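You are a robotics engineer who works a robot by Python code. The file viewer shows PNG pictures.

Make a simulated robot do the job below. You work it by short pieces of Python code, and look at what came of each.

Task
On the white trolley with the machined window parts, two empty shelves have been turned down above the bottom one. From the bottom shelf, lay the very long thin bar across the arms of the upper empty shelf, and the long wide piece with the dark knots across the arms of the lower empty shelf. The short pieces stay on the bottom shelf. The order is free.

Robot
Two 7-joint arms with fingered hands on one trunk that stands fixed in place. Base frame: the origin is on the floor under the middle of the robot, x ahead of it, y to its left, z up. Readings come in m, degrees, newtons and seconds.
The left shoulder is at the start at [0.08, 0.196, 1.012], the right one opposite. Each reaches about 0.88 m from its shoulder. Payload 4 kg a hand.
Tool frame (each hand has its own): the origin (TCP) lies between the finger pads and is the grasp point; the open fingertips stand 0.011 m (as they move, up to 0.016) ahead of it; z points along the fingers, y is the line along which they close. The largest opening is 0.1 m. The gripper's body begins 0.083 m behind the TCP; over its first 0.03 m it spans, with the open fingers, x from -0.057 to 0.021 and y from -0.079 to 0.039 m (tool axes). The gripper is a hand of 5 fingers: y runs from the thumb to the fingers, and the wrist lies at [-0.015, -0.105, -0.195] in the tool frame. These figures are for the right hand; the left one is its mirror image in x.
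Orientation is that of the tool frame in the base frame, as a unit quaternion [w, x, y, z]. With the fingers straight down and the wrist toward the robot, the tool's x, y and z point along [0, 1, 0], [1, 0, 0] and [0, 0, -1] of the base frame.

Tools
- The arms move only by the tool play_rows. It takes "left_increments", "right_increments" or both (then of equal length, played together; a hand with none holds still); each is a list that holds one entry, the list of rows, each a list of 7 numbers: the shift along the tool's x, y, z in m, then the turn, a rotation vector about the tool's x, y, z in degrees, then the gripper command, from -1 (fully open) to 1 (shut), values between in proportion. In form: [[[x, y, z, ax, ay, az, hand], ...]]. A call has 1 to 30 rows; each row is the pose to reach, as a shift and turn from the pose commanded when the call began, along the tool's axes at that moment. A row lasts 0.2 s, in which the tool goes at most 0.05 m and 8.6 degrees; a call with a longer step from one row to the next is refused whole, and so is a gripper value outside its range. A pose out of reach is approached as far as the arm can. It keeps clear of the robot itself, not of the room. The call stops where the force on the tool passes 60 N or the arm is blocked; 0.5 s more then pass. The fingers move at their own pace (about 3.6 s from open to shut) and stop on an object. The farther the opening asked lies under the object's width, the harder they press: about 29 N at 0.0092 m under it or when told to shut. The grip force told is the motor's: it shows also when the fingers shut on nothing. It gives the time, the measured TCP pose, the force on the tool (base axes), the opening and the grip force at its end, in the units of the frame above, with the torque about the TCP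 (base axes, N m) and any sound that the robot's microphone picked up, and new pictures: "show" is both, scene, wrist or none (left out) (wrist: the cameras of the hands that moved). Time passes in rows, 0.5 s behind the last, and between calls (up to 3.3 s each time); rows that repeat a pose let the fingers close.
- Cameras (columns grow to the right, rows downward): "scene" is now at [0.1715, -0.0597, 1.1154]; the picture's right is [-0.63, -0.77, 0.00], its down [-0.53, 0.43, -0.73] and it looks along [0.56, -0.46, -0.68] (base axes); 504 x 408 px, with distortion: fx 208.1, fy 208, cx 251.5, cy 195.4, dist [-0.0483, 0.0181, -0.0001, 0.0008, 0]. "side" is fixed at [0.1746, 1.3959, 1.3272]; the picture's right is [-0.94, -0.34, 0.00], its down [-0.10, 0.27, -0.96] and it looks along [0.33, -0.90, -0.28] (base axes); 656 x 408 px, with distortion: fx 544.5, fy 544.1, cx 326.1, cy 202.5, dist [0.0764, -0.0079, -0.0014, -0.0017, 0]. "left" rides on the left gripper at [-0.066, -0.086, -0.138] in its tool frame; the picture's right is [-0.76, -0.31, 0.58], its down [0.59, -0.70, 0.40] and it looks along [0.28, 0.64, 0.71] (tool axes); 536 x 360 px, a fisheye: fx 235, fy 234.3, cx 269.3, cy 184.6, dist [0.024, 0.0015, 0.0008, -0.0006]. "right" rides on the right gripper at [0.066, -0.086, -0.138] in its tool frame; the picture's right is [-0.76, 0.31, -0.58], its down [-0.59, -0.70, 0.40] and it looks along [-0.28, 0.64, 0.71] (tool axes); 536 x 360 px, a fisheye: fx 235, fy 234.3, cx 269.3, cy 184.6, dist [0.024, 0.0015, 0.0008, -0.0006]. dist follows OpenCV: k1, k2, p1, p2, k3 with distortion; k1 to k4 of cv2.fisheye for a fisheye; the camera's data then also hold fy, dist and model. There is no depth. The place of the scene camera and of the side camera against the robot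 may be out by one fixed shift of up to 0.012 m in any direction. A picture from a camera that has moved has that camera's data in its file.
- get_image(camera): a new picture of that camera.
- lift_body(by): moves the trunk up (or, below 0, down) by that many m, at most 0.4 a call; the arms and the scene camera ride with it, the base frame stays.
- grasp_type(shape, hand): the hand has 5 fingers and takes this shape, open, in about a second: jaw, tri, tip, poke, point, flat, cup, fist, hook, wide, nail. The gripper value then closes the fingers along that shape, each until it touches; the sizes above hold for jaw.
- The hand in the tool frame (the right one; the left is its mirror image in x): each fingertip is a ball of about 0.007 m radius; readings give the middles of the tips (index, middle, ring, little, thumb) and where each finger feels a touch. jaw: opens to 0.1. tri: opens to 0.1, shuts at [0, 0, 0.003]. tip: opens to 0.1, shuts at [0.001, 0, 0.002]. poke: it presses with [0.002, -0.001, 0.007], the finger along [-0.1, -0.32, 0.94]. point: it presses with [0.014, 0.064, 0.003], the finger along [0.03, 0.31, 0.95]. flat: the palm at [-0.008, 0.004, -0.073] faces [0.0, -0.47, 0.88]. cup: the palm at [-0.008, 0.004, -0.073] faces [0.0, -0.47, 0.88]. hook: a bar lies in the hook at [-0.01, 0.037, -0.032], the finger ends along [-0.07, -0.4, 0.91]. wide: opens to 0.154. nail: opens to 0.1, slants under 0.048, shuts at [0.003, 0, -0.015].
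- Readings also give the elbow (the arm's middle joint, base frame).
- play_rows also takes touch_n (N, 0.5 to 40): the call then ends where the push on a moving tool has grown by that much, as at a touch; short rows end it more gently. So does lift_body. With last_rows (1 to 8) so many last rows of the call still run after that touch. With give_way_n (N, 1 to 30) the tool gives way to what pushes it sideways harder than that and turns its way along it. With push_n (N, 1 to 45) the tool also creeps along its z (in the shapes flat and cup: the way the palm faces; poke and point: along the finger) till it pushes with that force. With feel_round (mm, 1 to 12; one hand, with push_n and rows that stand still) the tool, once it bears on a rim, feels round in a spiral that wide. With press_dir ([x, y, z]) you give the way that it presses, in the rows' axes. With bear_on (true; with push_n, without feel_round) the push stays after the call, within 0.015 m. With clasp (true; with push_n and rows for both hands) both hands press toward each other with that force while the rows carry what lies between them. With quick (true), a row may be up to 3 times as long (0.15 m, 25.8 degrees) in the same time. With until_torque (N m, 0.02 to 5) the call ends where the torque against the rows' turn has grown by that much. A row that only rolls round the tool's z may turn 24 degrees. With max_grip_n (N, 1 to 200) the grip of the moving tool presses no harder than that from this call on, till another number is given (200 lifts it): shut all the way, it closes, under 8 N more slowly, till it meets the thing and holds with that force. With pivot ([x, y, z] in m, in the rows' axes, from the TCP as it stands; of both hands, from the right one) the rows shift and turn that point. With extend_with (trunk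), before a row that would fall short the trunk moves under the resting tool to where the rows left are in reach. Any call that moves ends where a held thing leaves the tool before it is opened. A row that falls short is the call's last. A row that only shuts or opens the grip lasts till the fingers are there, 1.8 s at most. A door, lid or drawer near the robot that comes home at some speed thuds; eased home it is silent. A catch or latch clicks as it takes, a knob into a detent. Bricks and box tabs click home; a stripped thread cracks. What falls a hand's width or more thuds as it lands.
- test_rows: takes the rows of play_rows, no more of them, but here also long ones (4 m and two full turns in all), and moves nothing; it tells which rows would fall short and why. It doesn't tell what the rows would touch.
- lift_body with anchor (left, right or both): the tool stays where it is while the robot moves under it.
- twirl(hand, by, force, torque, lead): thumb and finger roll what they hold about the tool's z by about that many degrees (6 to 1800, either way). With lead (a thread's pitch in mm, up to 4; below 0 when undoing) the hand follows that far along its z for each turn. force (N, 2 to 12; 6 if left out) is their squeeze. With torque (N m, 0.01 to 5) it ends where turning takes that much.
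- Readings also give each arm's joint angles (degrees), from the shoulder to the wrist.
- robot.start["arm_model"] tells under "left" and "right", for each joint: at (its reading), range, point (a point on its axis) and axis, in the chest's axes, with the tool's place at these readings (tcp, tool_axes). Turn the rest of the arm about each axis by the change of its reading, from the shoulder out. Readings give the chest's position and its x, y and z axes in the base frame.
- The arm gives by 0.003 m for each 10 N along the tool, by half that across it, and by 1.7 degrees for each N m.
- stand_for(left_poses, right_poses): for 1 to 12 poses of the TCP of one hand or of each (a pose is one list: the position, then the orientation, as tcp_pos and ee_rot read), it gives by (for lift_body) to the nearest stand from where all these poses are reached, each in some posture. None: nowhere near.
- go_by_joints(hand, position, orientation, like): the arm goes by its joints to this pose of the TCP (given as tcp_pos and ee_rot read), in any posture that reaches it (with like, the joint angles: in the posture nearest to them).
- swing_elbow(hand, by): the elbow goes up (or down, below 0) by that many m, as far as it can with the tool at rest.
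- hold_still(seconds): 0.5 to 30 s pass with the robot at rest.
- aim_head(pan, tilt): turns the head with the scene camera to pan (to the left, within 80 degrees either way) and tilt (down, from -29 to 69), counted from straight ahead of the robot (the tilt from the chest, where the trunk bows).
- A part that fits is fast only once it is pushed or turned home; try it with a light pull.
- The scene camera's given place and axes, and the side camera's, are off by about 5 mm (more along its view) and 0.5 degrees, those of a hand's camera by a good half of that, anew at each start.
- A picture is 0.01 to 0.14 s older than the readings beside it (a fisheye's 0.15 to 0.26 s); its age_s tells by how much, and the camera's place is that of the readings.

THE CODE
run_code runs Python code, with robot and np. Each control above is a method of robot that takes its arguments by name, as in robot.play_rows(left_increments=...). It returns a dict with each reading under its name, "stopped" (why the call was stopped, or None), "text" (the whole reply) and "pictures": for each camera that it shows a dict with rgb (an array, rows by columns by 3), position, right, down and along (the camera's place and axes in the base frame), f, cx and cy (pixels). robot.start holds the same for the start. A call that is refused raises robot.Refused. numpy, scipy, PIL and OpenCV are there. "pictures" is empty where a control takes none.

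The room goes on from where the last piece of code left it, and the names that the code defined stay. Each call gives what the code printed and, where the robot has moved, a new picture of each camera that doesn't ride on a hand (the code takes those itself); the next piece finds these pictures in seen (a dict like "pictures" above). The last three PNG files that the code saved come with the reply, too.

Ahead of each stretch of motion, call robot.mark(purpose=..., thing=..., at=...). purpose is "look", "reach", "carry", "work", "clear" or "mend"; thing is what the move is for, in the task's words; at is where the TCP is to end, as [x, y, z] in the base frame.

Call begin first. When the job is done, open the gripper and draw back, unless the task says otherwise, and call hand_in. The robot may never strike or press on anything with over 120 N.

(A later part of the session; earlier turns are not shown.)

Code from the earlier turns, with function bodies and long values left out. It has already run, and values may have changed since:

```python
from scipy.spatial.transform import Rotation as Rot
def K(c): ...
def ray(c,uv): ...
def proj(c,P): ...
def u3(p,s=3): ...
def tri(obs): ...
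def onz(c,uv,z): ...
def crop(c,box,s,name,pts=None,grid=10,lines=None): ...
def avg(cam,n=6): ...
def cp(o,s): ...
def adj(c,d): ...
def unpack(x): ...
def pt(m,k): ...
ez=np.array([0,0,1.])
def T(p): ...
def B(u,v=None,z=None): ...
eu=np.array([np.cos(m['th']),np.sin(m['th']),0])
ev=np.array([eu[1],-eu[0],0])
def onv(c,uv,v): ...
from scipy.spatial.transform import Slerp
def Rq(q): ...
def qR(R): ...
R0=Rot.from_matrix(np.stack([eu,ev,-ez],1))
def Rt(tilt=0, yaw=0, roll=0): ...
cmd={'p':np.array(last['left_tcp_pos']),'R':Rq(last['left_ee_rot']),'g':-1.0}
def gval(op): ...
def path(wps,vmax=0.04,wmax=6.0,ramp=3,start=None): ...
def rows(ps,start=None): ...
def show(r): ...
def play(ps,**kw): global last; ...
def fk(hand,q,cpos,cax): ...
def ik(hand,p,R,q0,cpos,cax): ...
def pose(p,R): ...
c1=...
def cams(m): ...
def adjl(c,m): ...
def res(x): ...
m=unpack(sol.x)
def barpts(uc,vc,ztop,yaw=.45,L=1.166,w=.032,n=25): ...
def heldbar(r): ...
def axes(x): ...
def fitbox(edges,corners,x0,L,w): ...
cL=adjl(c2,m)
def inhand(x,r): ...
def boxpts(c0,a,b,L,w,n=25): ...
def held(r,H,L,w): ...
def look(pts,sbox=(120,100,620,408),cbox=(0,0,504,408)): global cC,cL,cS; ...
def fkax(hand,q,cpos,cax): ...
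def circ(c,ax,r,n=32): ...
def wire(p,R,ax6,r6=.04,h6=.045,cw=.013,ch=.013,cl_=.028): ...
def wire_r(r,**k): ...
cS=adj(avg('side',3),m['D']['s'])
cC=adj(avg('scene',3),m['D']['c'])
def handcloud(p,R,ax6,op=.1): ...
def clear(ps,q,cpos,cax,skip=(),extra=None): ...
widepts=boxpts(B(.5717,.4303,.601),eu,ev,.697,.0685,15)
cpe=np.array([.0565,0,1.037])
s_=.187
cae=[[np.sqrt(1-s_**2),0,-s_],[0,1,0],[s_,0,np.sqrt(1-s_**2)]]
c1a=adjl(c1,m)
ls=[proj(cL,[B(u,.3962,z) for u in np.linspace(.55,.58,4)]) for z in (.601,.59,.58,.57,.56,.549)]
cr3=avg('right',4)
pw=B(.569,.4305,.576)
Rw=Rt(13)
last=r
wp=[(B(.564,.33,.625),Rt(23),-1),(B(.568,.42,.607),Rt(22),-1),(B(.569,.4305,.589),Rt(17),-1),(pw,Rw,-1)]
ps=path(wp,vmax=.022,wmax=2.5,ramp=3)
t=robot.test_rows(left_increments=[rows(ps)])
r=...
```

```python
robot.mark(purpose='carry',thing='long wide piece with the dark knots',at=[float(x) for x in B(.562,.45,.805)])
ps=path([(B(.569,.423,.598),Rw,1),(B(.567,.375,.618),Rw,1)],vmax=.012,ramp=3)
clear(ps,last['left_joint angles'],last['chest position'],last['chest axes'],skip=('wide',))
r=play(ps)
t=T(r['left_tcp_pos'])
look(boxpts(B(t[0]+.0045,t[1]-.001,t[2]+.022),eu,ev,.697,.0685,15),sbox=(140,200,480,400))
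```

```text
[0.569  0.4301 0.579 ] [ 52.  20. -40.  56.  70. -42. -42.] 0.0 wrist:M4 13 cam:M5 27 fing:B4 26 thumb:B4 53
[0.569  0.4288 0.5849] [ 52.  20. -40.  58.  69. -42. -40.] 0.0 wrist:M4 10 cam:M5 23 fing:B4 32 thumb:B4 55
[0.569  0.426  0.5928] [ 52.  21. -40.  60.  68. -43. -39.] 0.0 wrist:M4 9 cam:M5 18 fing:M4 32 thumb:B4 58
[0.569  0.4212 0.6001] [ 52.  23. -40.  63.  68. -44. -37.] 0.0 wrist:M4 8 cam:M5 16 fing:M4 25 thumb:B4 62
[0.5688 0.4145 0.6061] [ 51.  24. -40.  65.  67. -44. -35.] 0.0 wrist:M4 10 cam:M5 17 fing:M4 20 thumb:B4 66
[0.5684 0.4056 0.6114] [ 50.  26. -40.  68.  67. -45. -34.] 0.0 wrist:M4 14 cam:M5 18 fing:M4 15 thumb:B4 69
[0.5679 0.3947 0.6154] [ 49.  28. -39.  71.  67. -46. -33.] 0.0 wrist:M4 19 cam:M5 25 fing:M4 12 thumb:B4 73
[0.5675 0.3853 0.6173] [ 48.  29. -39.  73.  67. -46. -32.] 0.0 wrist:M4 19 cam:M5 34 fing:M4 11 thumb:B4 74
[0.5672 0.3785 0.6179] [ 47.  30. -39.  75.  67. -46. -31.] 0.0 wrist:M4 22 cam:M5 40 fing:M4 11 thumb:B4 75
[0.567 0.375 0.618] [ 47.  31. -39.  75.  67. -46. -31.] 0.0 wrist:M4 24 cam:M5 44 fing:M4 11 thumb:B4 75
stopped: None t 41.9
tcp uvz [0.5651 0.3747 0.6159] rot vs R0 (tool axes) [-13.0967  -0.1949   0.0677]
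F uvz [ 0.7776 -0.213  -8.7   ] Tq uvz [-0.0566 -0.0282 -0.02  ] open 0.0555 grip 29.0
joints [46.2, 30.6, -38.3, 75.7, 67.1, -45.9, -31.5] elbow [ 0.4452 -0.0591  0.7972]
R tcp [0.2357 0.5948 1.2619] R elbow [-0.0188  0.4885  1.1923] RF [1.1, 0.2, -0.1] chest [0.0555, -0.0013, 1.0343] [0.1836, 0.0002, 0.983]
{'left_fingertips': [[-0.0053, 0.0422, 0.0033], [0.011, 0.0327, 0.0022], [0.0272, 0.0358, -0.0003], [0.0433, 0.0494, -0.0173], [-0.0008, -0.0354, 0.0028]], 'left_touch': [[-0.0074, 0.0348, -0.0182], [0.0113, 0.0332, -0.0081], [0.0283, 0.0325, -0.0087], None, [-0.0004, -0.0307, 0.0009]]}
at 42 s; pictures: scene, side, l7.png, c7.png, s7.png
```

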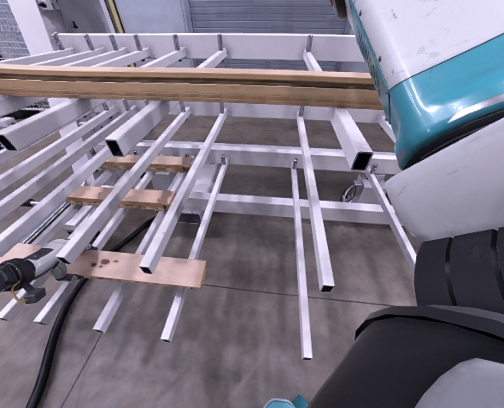

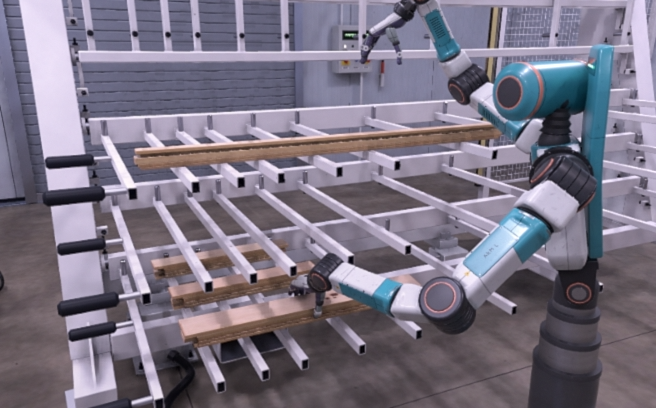

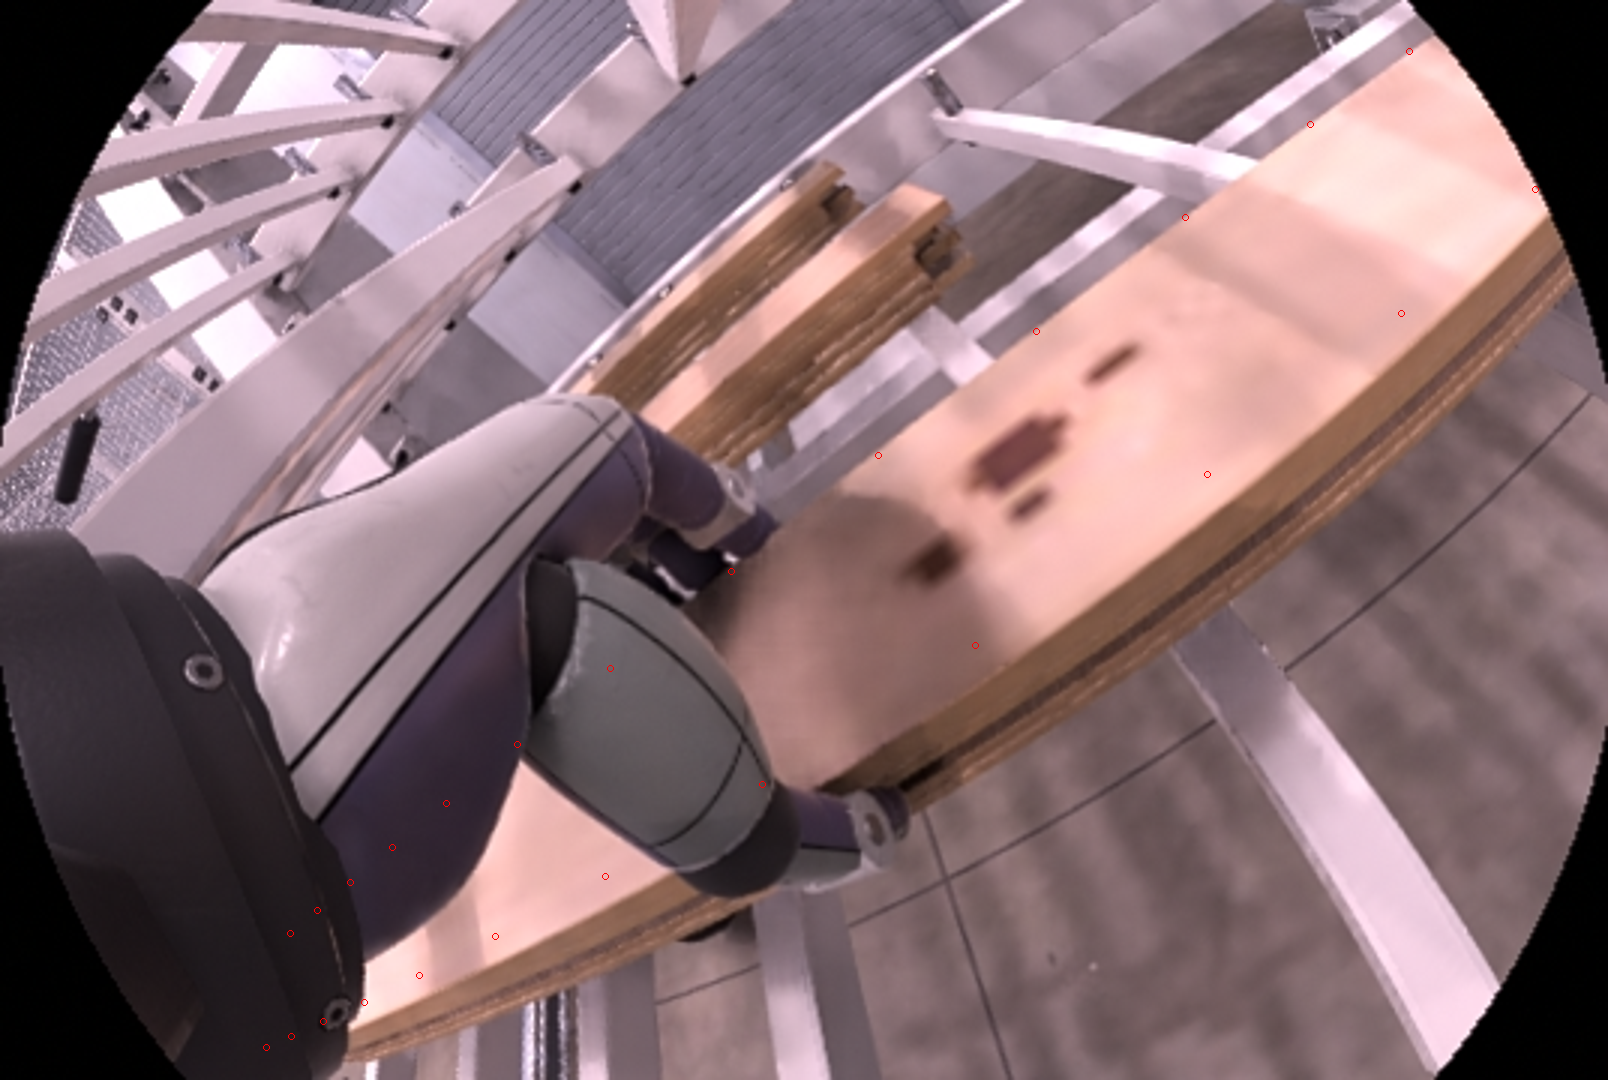

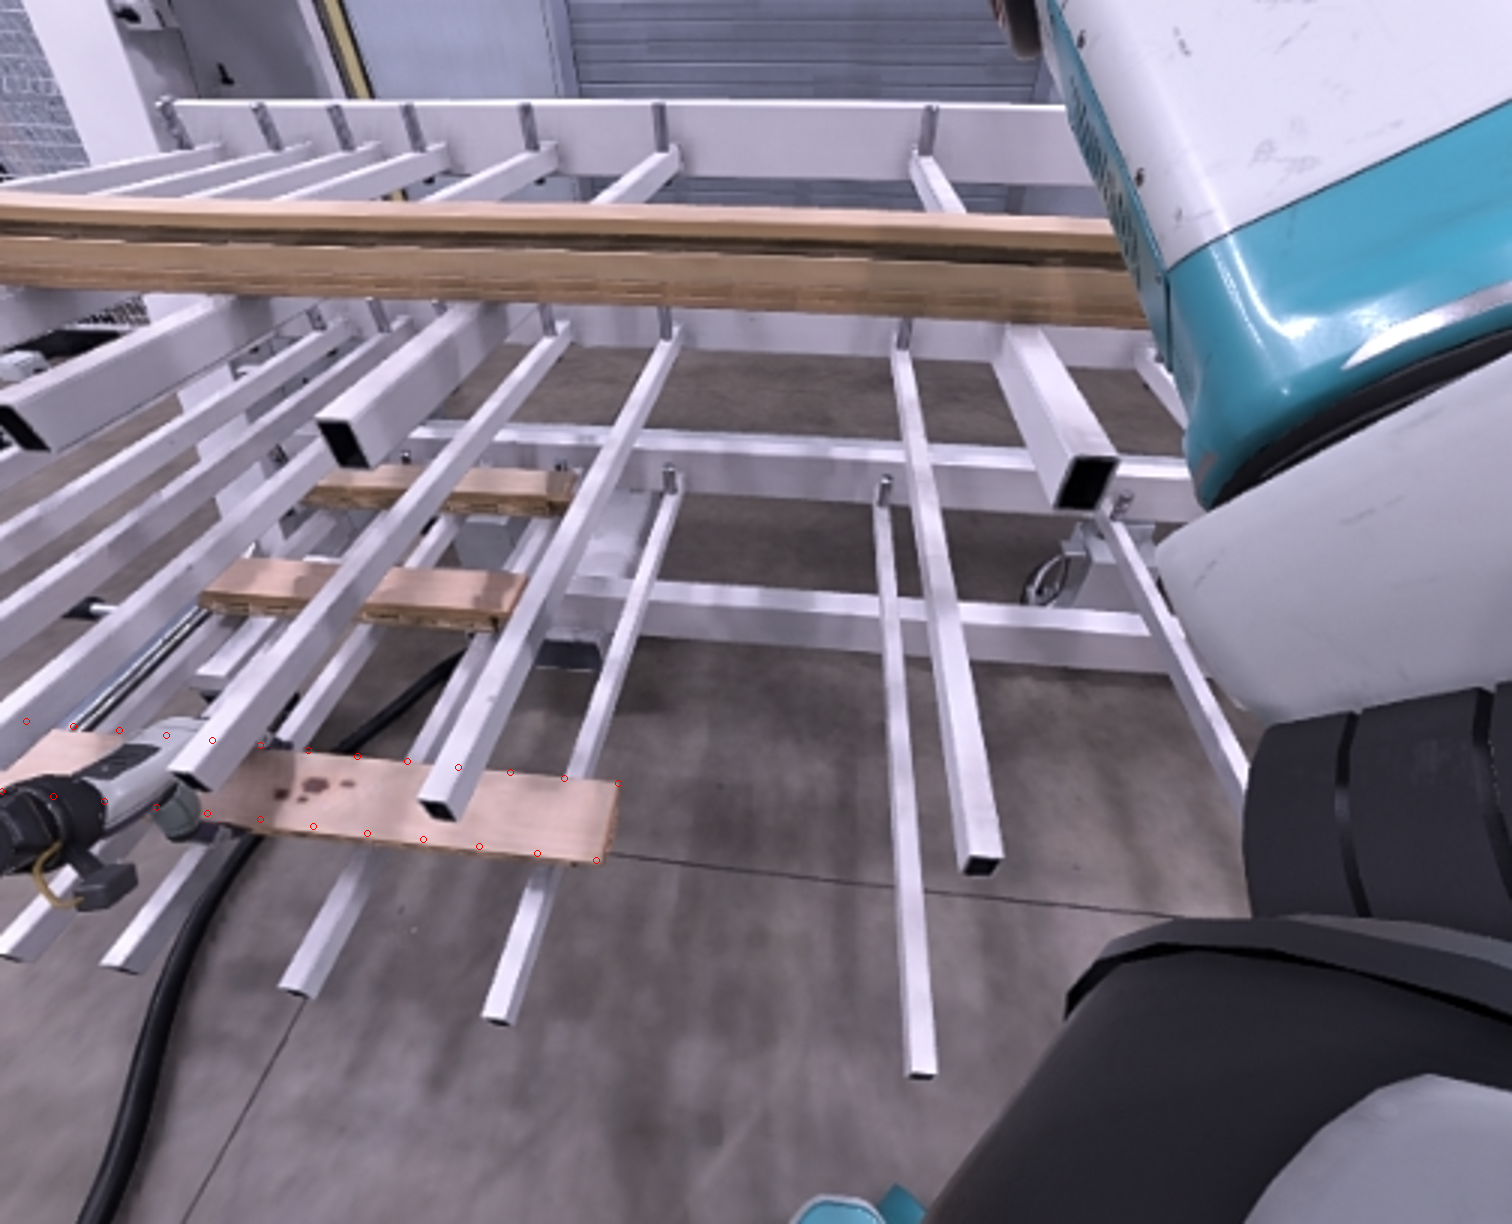

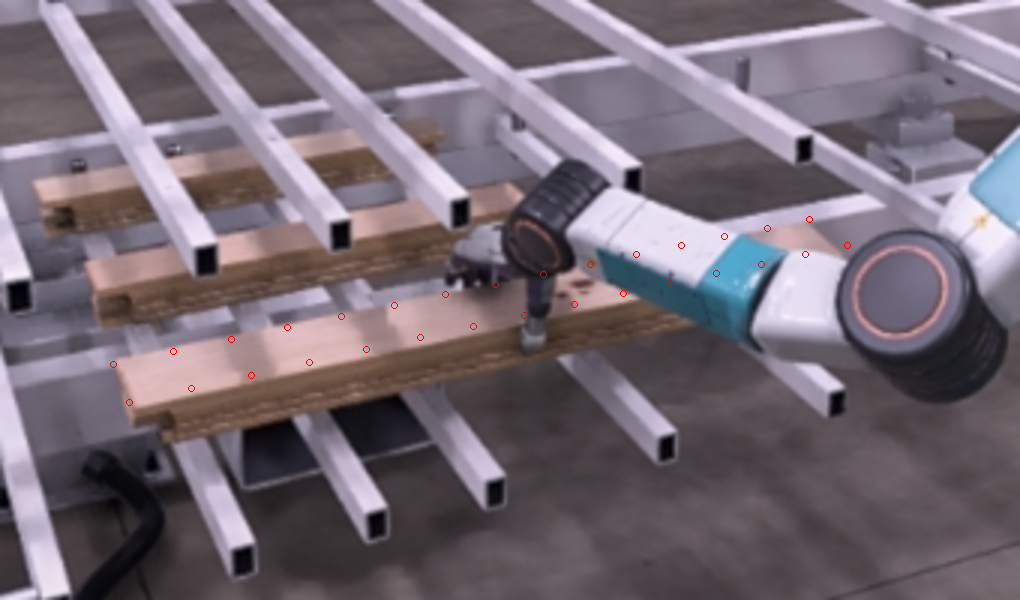

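```python
h3=cp((140,200),3)
E=[(cC,1,u3((60,730))),(cC,1,u3((350,756))),(cC,-1,u3((300,832))),(cC,-1,u3((450,848))),
(cL,1,u3((1000,358))),(cL,1,u3((1300,133))),(cL,1,u3((850,470))),(cL,-1,u3((1000,670))),(cL,-1,u3((1300,446))),(cL,-1,u3((1500,261))),(cL,-1,u3((600,912)))]
CN=[(cS,1,1,h3(114,365)),(cS,1,-1,h3(132,412)),(cS,-1,1,h3(809,222)),(cC,-1,1,u3((617,782))),(cC,-1,-1,u3((602,863)))]
xw=fitbox(E,CN,[.57,.37,.635,0,0,0],.697,.0685)
HW=inhand(xw,last)
def load(p,R):
    return R.apply([HW[0]+HW[1]*s+HW[2]*b+HW[3]*n for s in np.linspace(-.349,.349,71) for b in (-.035,0,.035) for n in (0,-.026,-.052)])+p
def levelR(H):
    return Rot.from_matrix(np.stack([eu,ev,ez],1)@np.stack(H[1:],1).T)
Rl=levelR(HW); print(np.degrees((R0.inv()*Rl).as_rotvec()),'top offset',T(Rl.apply(HW[0])))
zt=m['z']['M']+.052-Rl.apply(HW[0])[2]; print('tcp z at rest',zt)
Rh=Slerp([0,1],Rot.concatenate([Rw,Rl]))
wp=[(B(.563,.29,.632),Rh(.4),1),(B(.56,.243,.69),Rh(.8),1),(B(.56,.24,.785),Rl,1),(B(.56,.275,.835),Rl,1),(B(.56,.38,.838),Rl,1),(B(.56,.45,zt+.012),Rl,1)]
ps=path(wp,vmax=.024,ramp=4); print(len(ps))
print(robot.test_rows(left_increments=[rows(ps)])['text'])
clear(ps,last['left_joint angles'],last['chest position'],last['chest axes'],skip=('wide',),extra=load)
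```

```text
pose [0.5697 0.3707 0.6355 0.7889 0.5116 8.1654] rms 0.52 left end [0.9181 0.3659 0.6387] right end [0.2212 0.3755 0.6324]
[-4.9338 -0.8475  0.7347] top offset [ 0.0048 -0.0011  0.02  ]
tcp z at rest 0.8077082299194774
25
every row is in reach
left fingertips at the last pose, as now bent (base frame): [[0.738, 0.042, 0.82], [0.743, 0.06, 0.819], [0.757, 0.069, 0.822], [0.777, 0.072, 0.84], [0.688, 0.1, 0.813]]
[0.5668 0.3695 0.6181] [ 46.  31. -38.  77.  67. -46. -31.] 0.0 wrist:M4 25 cam:M5 49 fing:M4 11 thumb:B4 73 load:B6 29
[0.5663 0.3588 0.6185] [ 45.  33. -38.  79.  67. -47. -31.] 0.0 wrist:M4 27 cam:M5 58 fing:M4 12 thumb:B4 73 load:B6 30
[0.5656 0.3433 0.6198] [ 44.  35. -37.  81.  68. -47. -30.] 0.0 wrist:M4 35 cam:M5 73 fing:M4 16 thumb:B4 75 load:B6 32
[0.5648 0.3241 0.6228] [ 42.  38. -37.  85.  68. -48. -29.] 0.0 wrist:M4 48 cam:M5 90 fing:M4 18 thumb:B4 78 load:B6 35
[0.5637 0.3026 0.6279] [ 40.  41. -36.  88.  69. -49. -28.] 0.0 wrist:M4 65 cam:M5 110 fing:M4 21 thumb:B4 83 load:B6 41
[0.5626 0.2837 0.6349] [ 39.  44. -35.  91.  70. -50. -26.] 0.0 wrist:M4 80 cam:M5 127 fing:M4 26 thumb:B4 89 load:B6 49
[0.5614 0.2644 0.6504] [ 38.  47. -34.  96.  71. -52. -24.] 0.0 wrist:M4 96 cam:M5 144 fing:M4 25 thumb:B4 104 load:B6 66
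[0.5603 0.2488 0.6718] [ 37.  51. -33.  99.  72. -54. -22.] 0.0 wrist:M4 111 cam:M5 160 fing:M4 27 thumb:B4 126 load:M2 60
[0.56   0.2428 0.6934] [ 39.  52. -32. 102.  72. -57. -20.] 0.0 wrist:M4 121 cam:M5 170 fing:M4 25 thumb:M4 134 load:M6 48
[0.56   0.2415 0.7162] [ 41.  53. -31. 103.  73. -59. -18.] 0.0 wrist:M4 132 cam:M5 179 fing:M4 26 thumb:M4 126 load:M6 38
[0.56   0.2407 0.7408] [ 43.  54. -31. 105.  74. -62. -16.] 0.0 wrist:M4 146 cam:M5 191 fing:M4 26 thumb:M4 121 load:M6 38
[0.56   0.2401 0.7653] [ 46.  55. -30. 106.  75. -65. -14.] 0.0 wrist:M4 161 cam:M5 205 fing:M4 26 thumb:M4 121 load:M6 38
[0.56   0.2401 0.7878] [ 48.  55. -30. 107.  76. -68. -13.] 0.0 wrist:M4 177 cam:M5 219 fing:M4 27 thumb:M4 121 load:M5 38
[0.56   0.2495 0.8123] [ 52.  53. -30. 106.  77. -72. -11.] 0.0 wrist:U4 174 cam:U5 224 fing:M4 37 thumb:M4 117 load:M3 29
[0.56   0.2668 0.8317] [ 57.  51. -32. 105.  76. -74. -10.] 0.0 wrist:U4 155 cam:U5 206 fing:M4 51 thumb:M4 110 load:M3 27
[0.56   0.2848 0.8357] [ 59.  48. -33. 102.  74. -75.  -9.] 0.0 wrist:U4 138 cam:U5 188 fing:M4 54 thumb:M4 100 load:M2 28
[0.56   0.3068 0.8368] [ 62.  44. -35.  99.  73. -76.  -9.] 0.0 wrist:U4 117 cam:U5 166 fing:M4 56 thumb:M4 89 load:M2 29
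[0.56   0.3317 0.8375] [ 64.  41. -37.  96.  71. -76.  -9.] 0.0 wrist:U4 94 cam:U5 141 fing:U4 55 thumb:M4 79 load:M2 30
[0.56   0.3574 0.8379] [ 67.  37. -38.  92.  69. -76.  -9.] 0.0 wrist:U4 71 cam:U5 115 fing:U4 39 thumb:M4 77 load:M2 30
[0.56   0.3817 0.838 ] [ 69.  33. -40.  87.  67. -75. -10.] 0.0 wrist:U4 51 cam:U5 91 fing:U4 27 thumb:M4 77 load:M2 30
[0.56   0.4047 0.835 ] [ 71.  30. -41.  83.  66. -75. -11.] 0.0 wrist:U4 36 cam:U5 68 fing:U4 23 thumb:M4 75 load:M2 27
[0.56   0.4229 0.8298] [ 72.  27. -42.  79.  65. -73. -12.] 0.0 wrist:U4 31 cam:U5 50 fing:U4 20 thumb:M4 72 load:M2 22
[0.56   0.4365 0.8249] [ 73.  25. -43.  76.  65. -72. -13.] 0.0 wrist:U4 28 cam:U5 37 fing:U4 24 thumb:M4 69 load:M2 17
[0.56   0.4455 0.8214] [ 73.  24. -43.  74.  64. -72. -14.] 0.0 wrist:U4 24 cam:U5 29 fing:U4 27 thumb:M4 68 load:M2 14
[0.56   0.45   0.8197] [ 73.  23. -43.  73.  64. -71. -14.] 0.0 wrist:U4 21 cam:U5 26 fing:U4 29 thumb:M4 67 load:M2 12
at 42 s; pictures: scene, side
```

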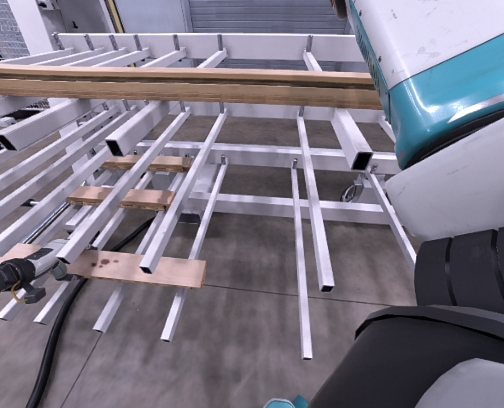

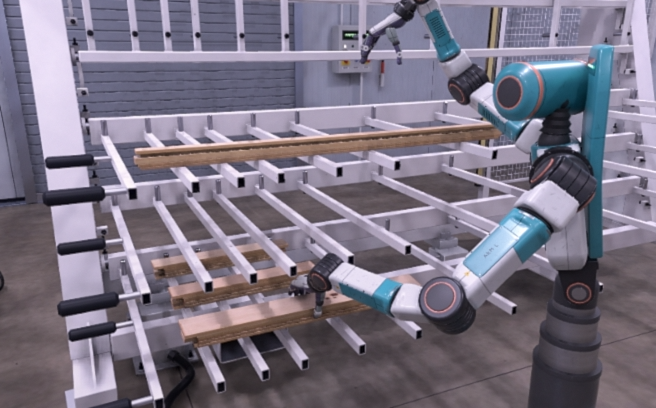

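```python
ps=path([(B(.562,.295,.63),Rh(.45),1),(B(.56,.247,.68),Rh(.9),1)],vmax=.022,ramp=3)
r=play(ps); look(held(r,HW,.697,.0685),sbox=(140,180,480,400))
```

```text
stopped: None t 44.3
tcp uvz [0.5595 0.2464 0.6781] rot vs R0 (tool axes) [-5.9296 -0.9632  0.6921]
F uvz [  0.2836   0.7068 -10.3   ] Tq uvz [-0.0496 -0.0494  0.02  ] open 0.0553 grip 28.4
joints [38.9, 51.1, -33.8, 99.9, 71.8, -55.7, -20.5] elbow [ 0.4653 -0.1737  0.8438]
R tcp [0.2357 0.5948 1.2617] R elbow [-0.0188  0.4885  1.1923] RF [-0.5, -0.1, -0.3] chest [0.0564, -0.0005, 1.0356] [0.1825, 0.0002, 0.9832]
{'left_fingertips': [[-0.0053, 0.0422, 0.0033], [0.0098, 0.033, 0.0038], [0.0275, 0.0367, -0.0005], [0.0433, 0.0494, -0.0173], [-0.0009, -0.0337, 0.0026]], 'left_touch': [[-0.0077, 0.0349, -0.018], [0.0101, 0.0347, -0.0083], [0.0285, 0.0337, -0.0085], None, [-0.0002, -0.0315, 0.0004]]}
at 44 s; pictures: scene, side, l8.png, c8.png, s8.png
```

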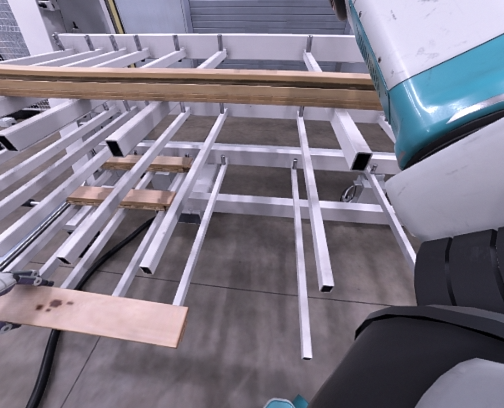

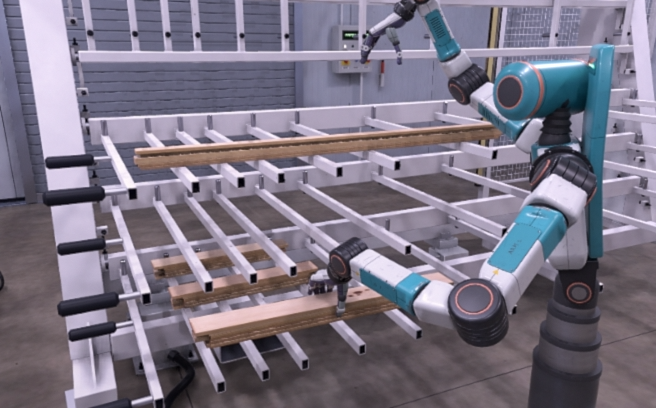

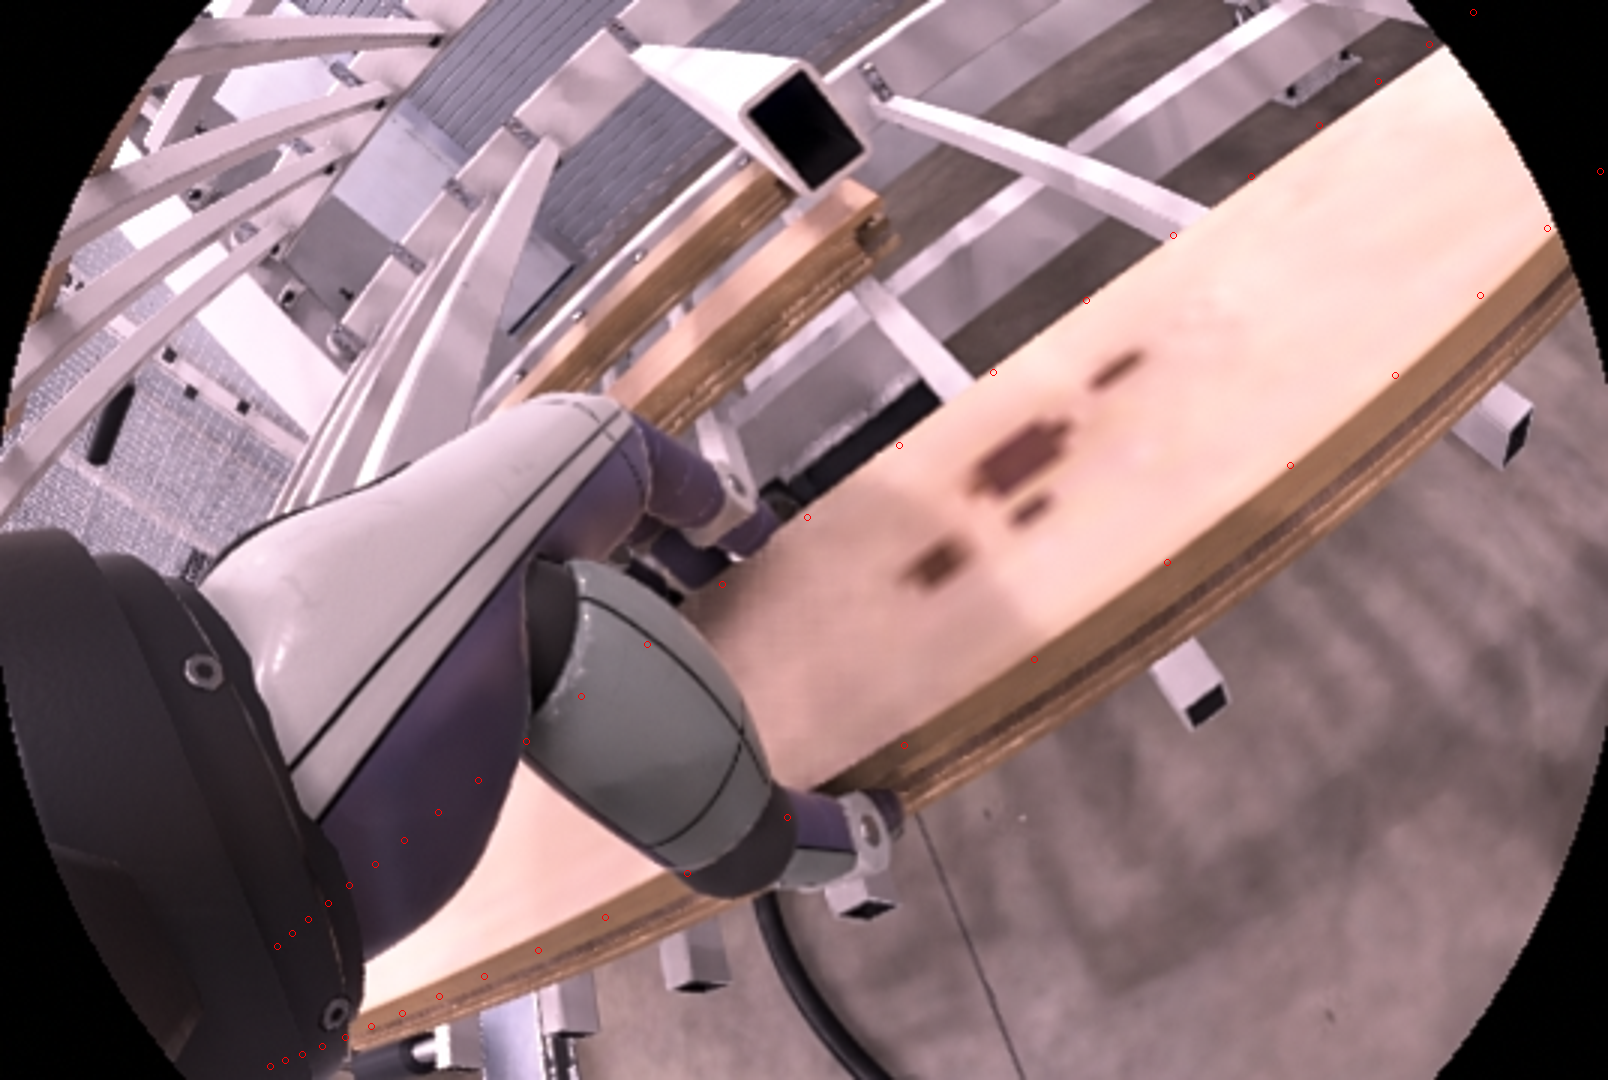

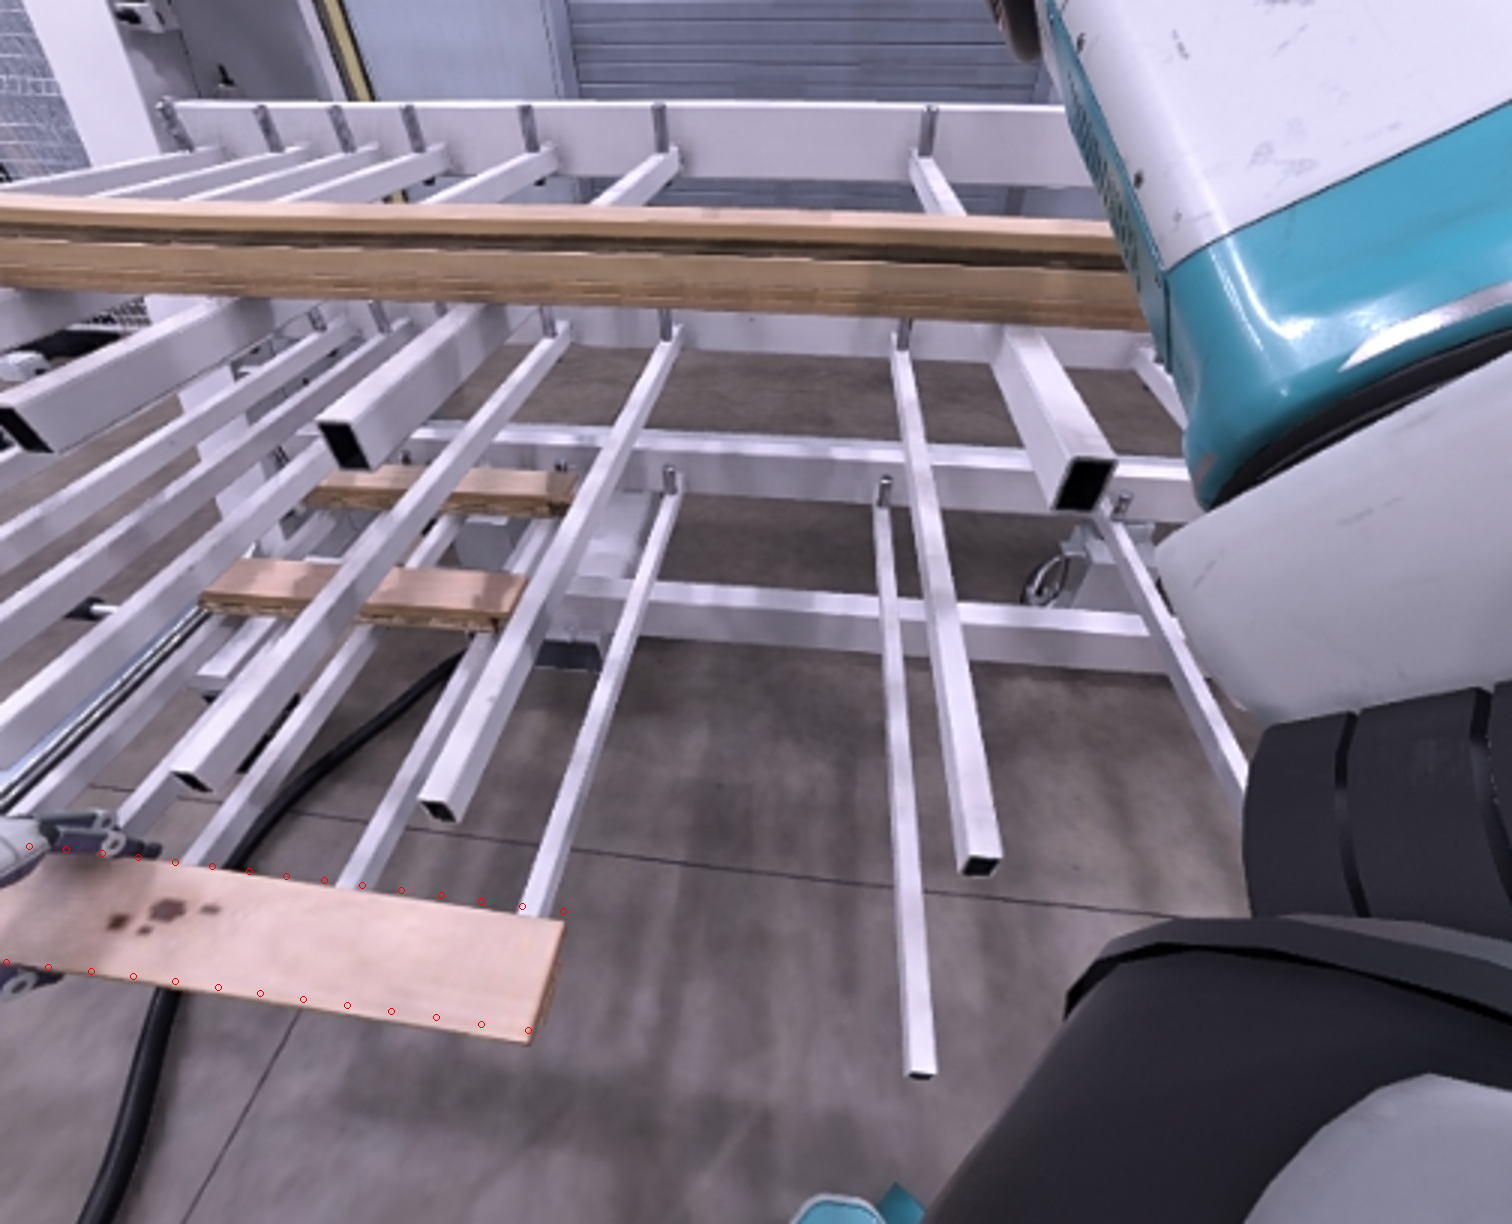

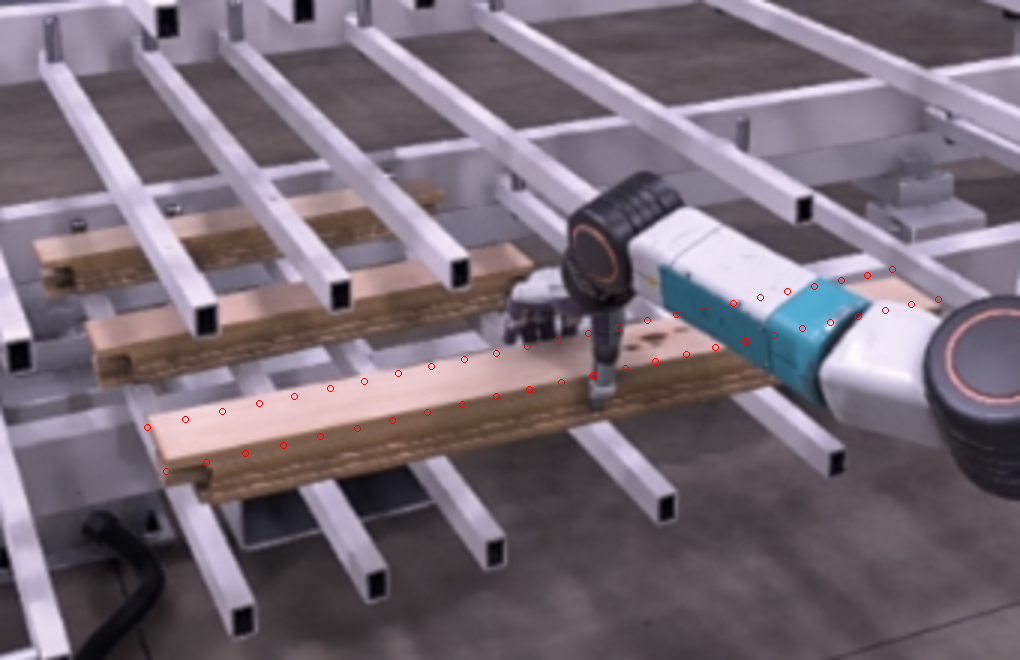

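```python
Rl2=Rot.from_rotvec(-ev*np.radians(1.2))*Rl
wp=[(B(.559,.238,.785),Rl2,1),(B(.557,.27,.842),Rl2,1),(B(.556,.37,.845),Rl2,1),(B(.556,.445,.823),Rl2,1)]
ps=path(wp,vmax=.025,ramp=4); print(len(ps))
t=robot.test_rows(left_increments=[rows(ps)])['text'];print(t)
clear(ps[-7:],[66,38,-38,92,69,-76,-9],last['chest position'],last['chest axes'],skip=('wide',),extra=load)
if t.startswith('every'):
    robot.mark(purpose='carry',thing='long wide piece with the dark knots',at=[float(x) for x in B(.556,.445,.807)])
    r=play(ps); look(held(r,HW,.697,.0685),sbox=(120,120,480,360))
```

```text
18
every row is in reach
left fingertips at the last pose, as now bent (base frame): [[0.731, 0.042, 0.823], [0.736, 0.06, 0.821], [0.752, 0.07, 0.824], [0.77, 0.073, 0.843], [0.683, 0.101, 0.816]]
[0.5561 0.3474 0.8449] [ 66.  38. -37.  93.  70. -77.  -8.] 0.0 wrist:U4 80 cam:U5 125 fing:U4 41 thumb:M5 81 load:M2 31
[0.556  0.3733 0.8449] [ 68.  35. -39.  89.  69. -76.  -9.] 0.0 wrist:U4 58 cam:U5 99 fing:U4 29 thumb:M5 80 load:M2 31
[0.5559 0.3975 0.8412] [ 70.  31. -40.  85.  67. -76. -10.] 0.0 wrist:U4 40 cam:U5 75 fing:U4 24 thumb:M5 78 load:M2 27
[0.5559 0.4166 0.835 ] [ 71.  28. -41.  81.  66. -74. -11.] 0.0 wrist:U4 33 cam:U5 56 fing:U4 19 thumb:M5 74 load:M2 21
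[0.5559 0.4309 0.8292] [ 72.  26. -42.  77.  65. -73. -12.] 0.0 wrist:U4 29 cam:U5 42 fing:U4 22 thumb:M5 70 load:M2 15
[0.556  0.4403 0.8251] [ 73.  25. -43.  75.  65. -72. -12.] 0.0 wrist:U4 28 cam:U5 33 fing:U4 26 thumb:M5 68 load:M2 11
[0.556 0.445 0.823] [ 73.  24. -43.  74.  65. -72. -13.] 0.0 wrist:U4 24 cam:U5 29 fing:U4 27 thumb:M5 67 load:M2 9
stopped: None t 48.9
tcp uvz [0.5541 0.4451 0.8223] rot vs R0 (tool axes) [-4.937  -2.1658  0.6923]
F uvz [ 0.0005  0.4243 -9.6   ] Tq uvz [-0.     -0.0141 -0.01  ] open 0.0551 grip 29.0
joints [72.8, 23.9, -42.9, 74.1, 64.8, -72.2, -12.6] elbow [0.4875 0.0393 0.9047]
R tcp [0.2356 0.5952 1.2616] R elbow [-0.0188  0.4885  1.1923] RF [-0.3, 1.0, 0.6] chest [0.0565, -0.0007, 1.0356] [0.1827, 0.0, 0.9832]
{'left_fingertips': [[-0.0055, 0.0427, 0.003], [0.0106, 0.034, 0.0037], [0.0275, 0.0367, -0.0005], [0.0433, 0.0494, -0.0173], [-0.0009, -0.0342, 0.0033]], 'left_touch': [[-0.0076, 0.0346, -0.018], [0.011, 0.0347, -0.0086], [0.0283, 0.0334, -0.0082], None, [0.0002, -0.0311, 0.0002]]}
at 49 s; pictures: scene, side, l9.png, c9.png, s9.png
```

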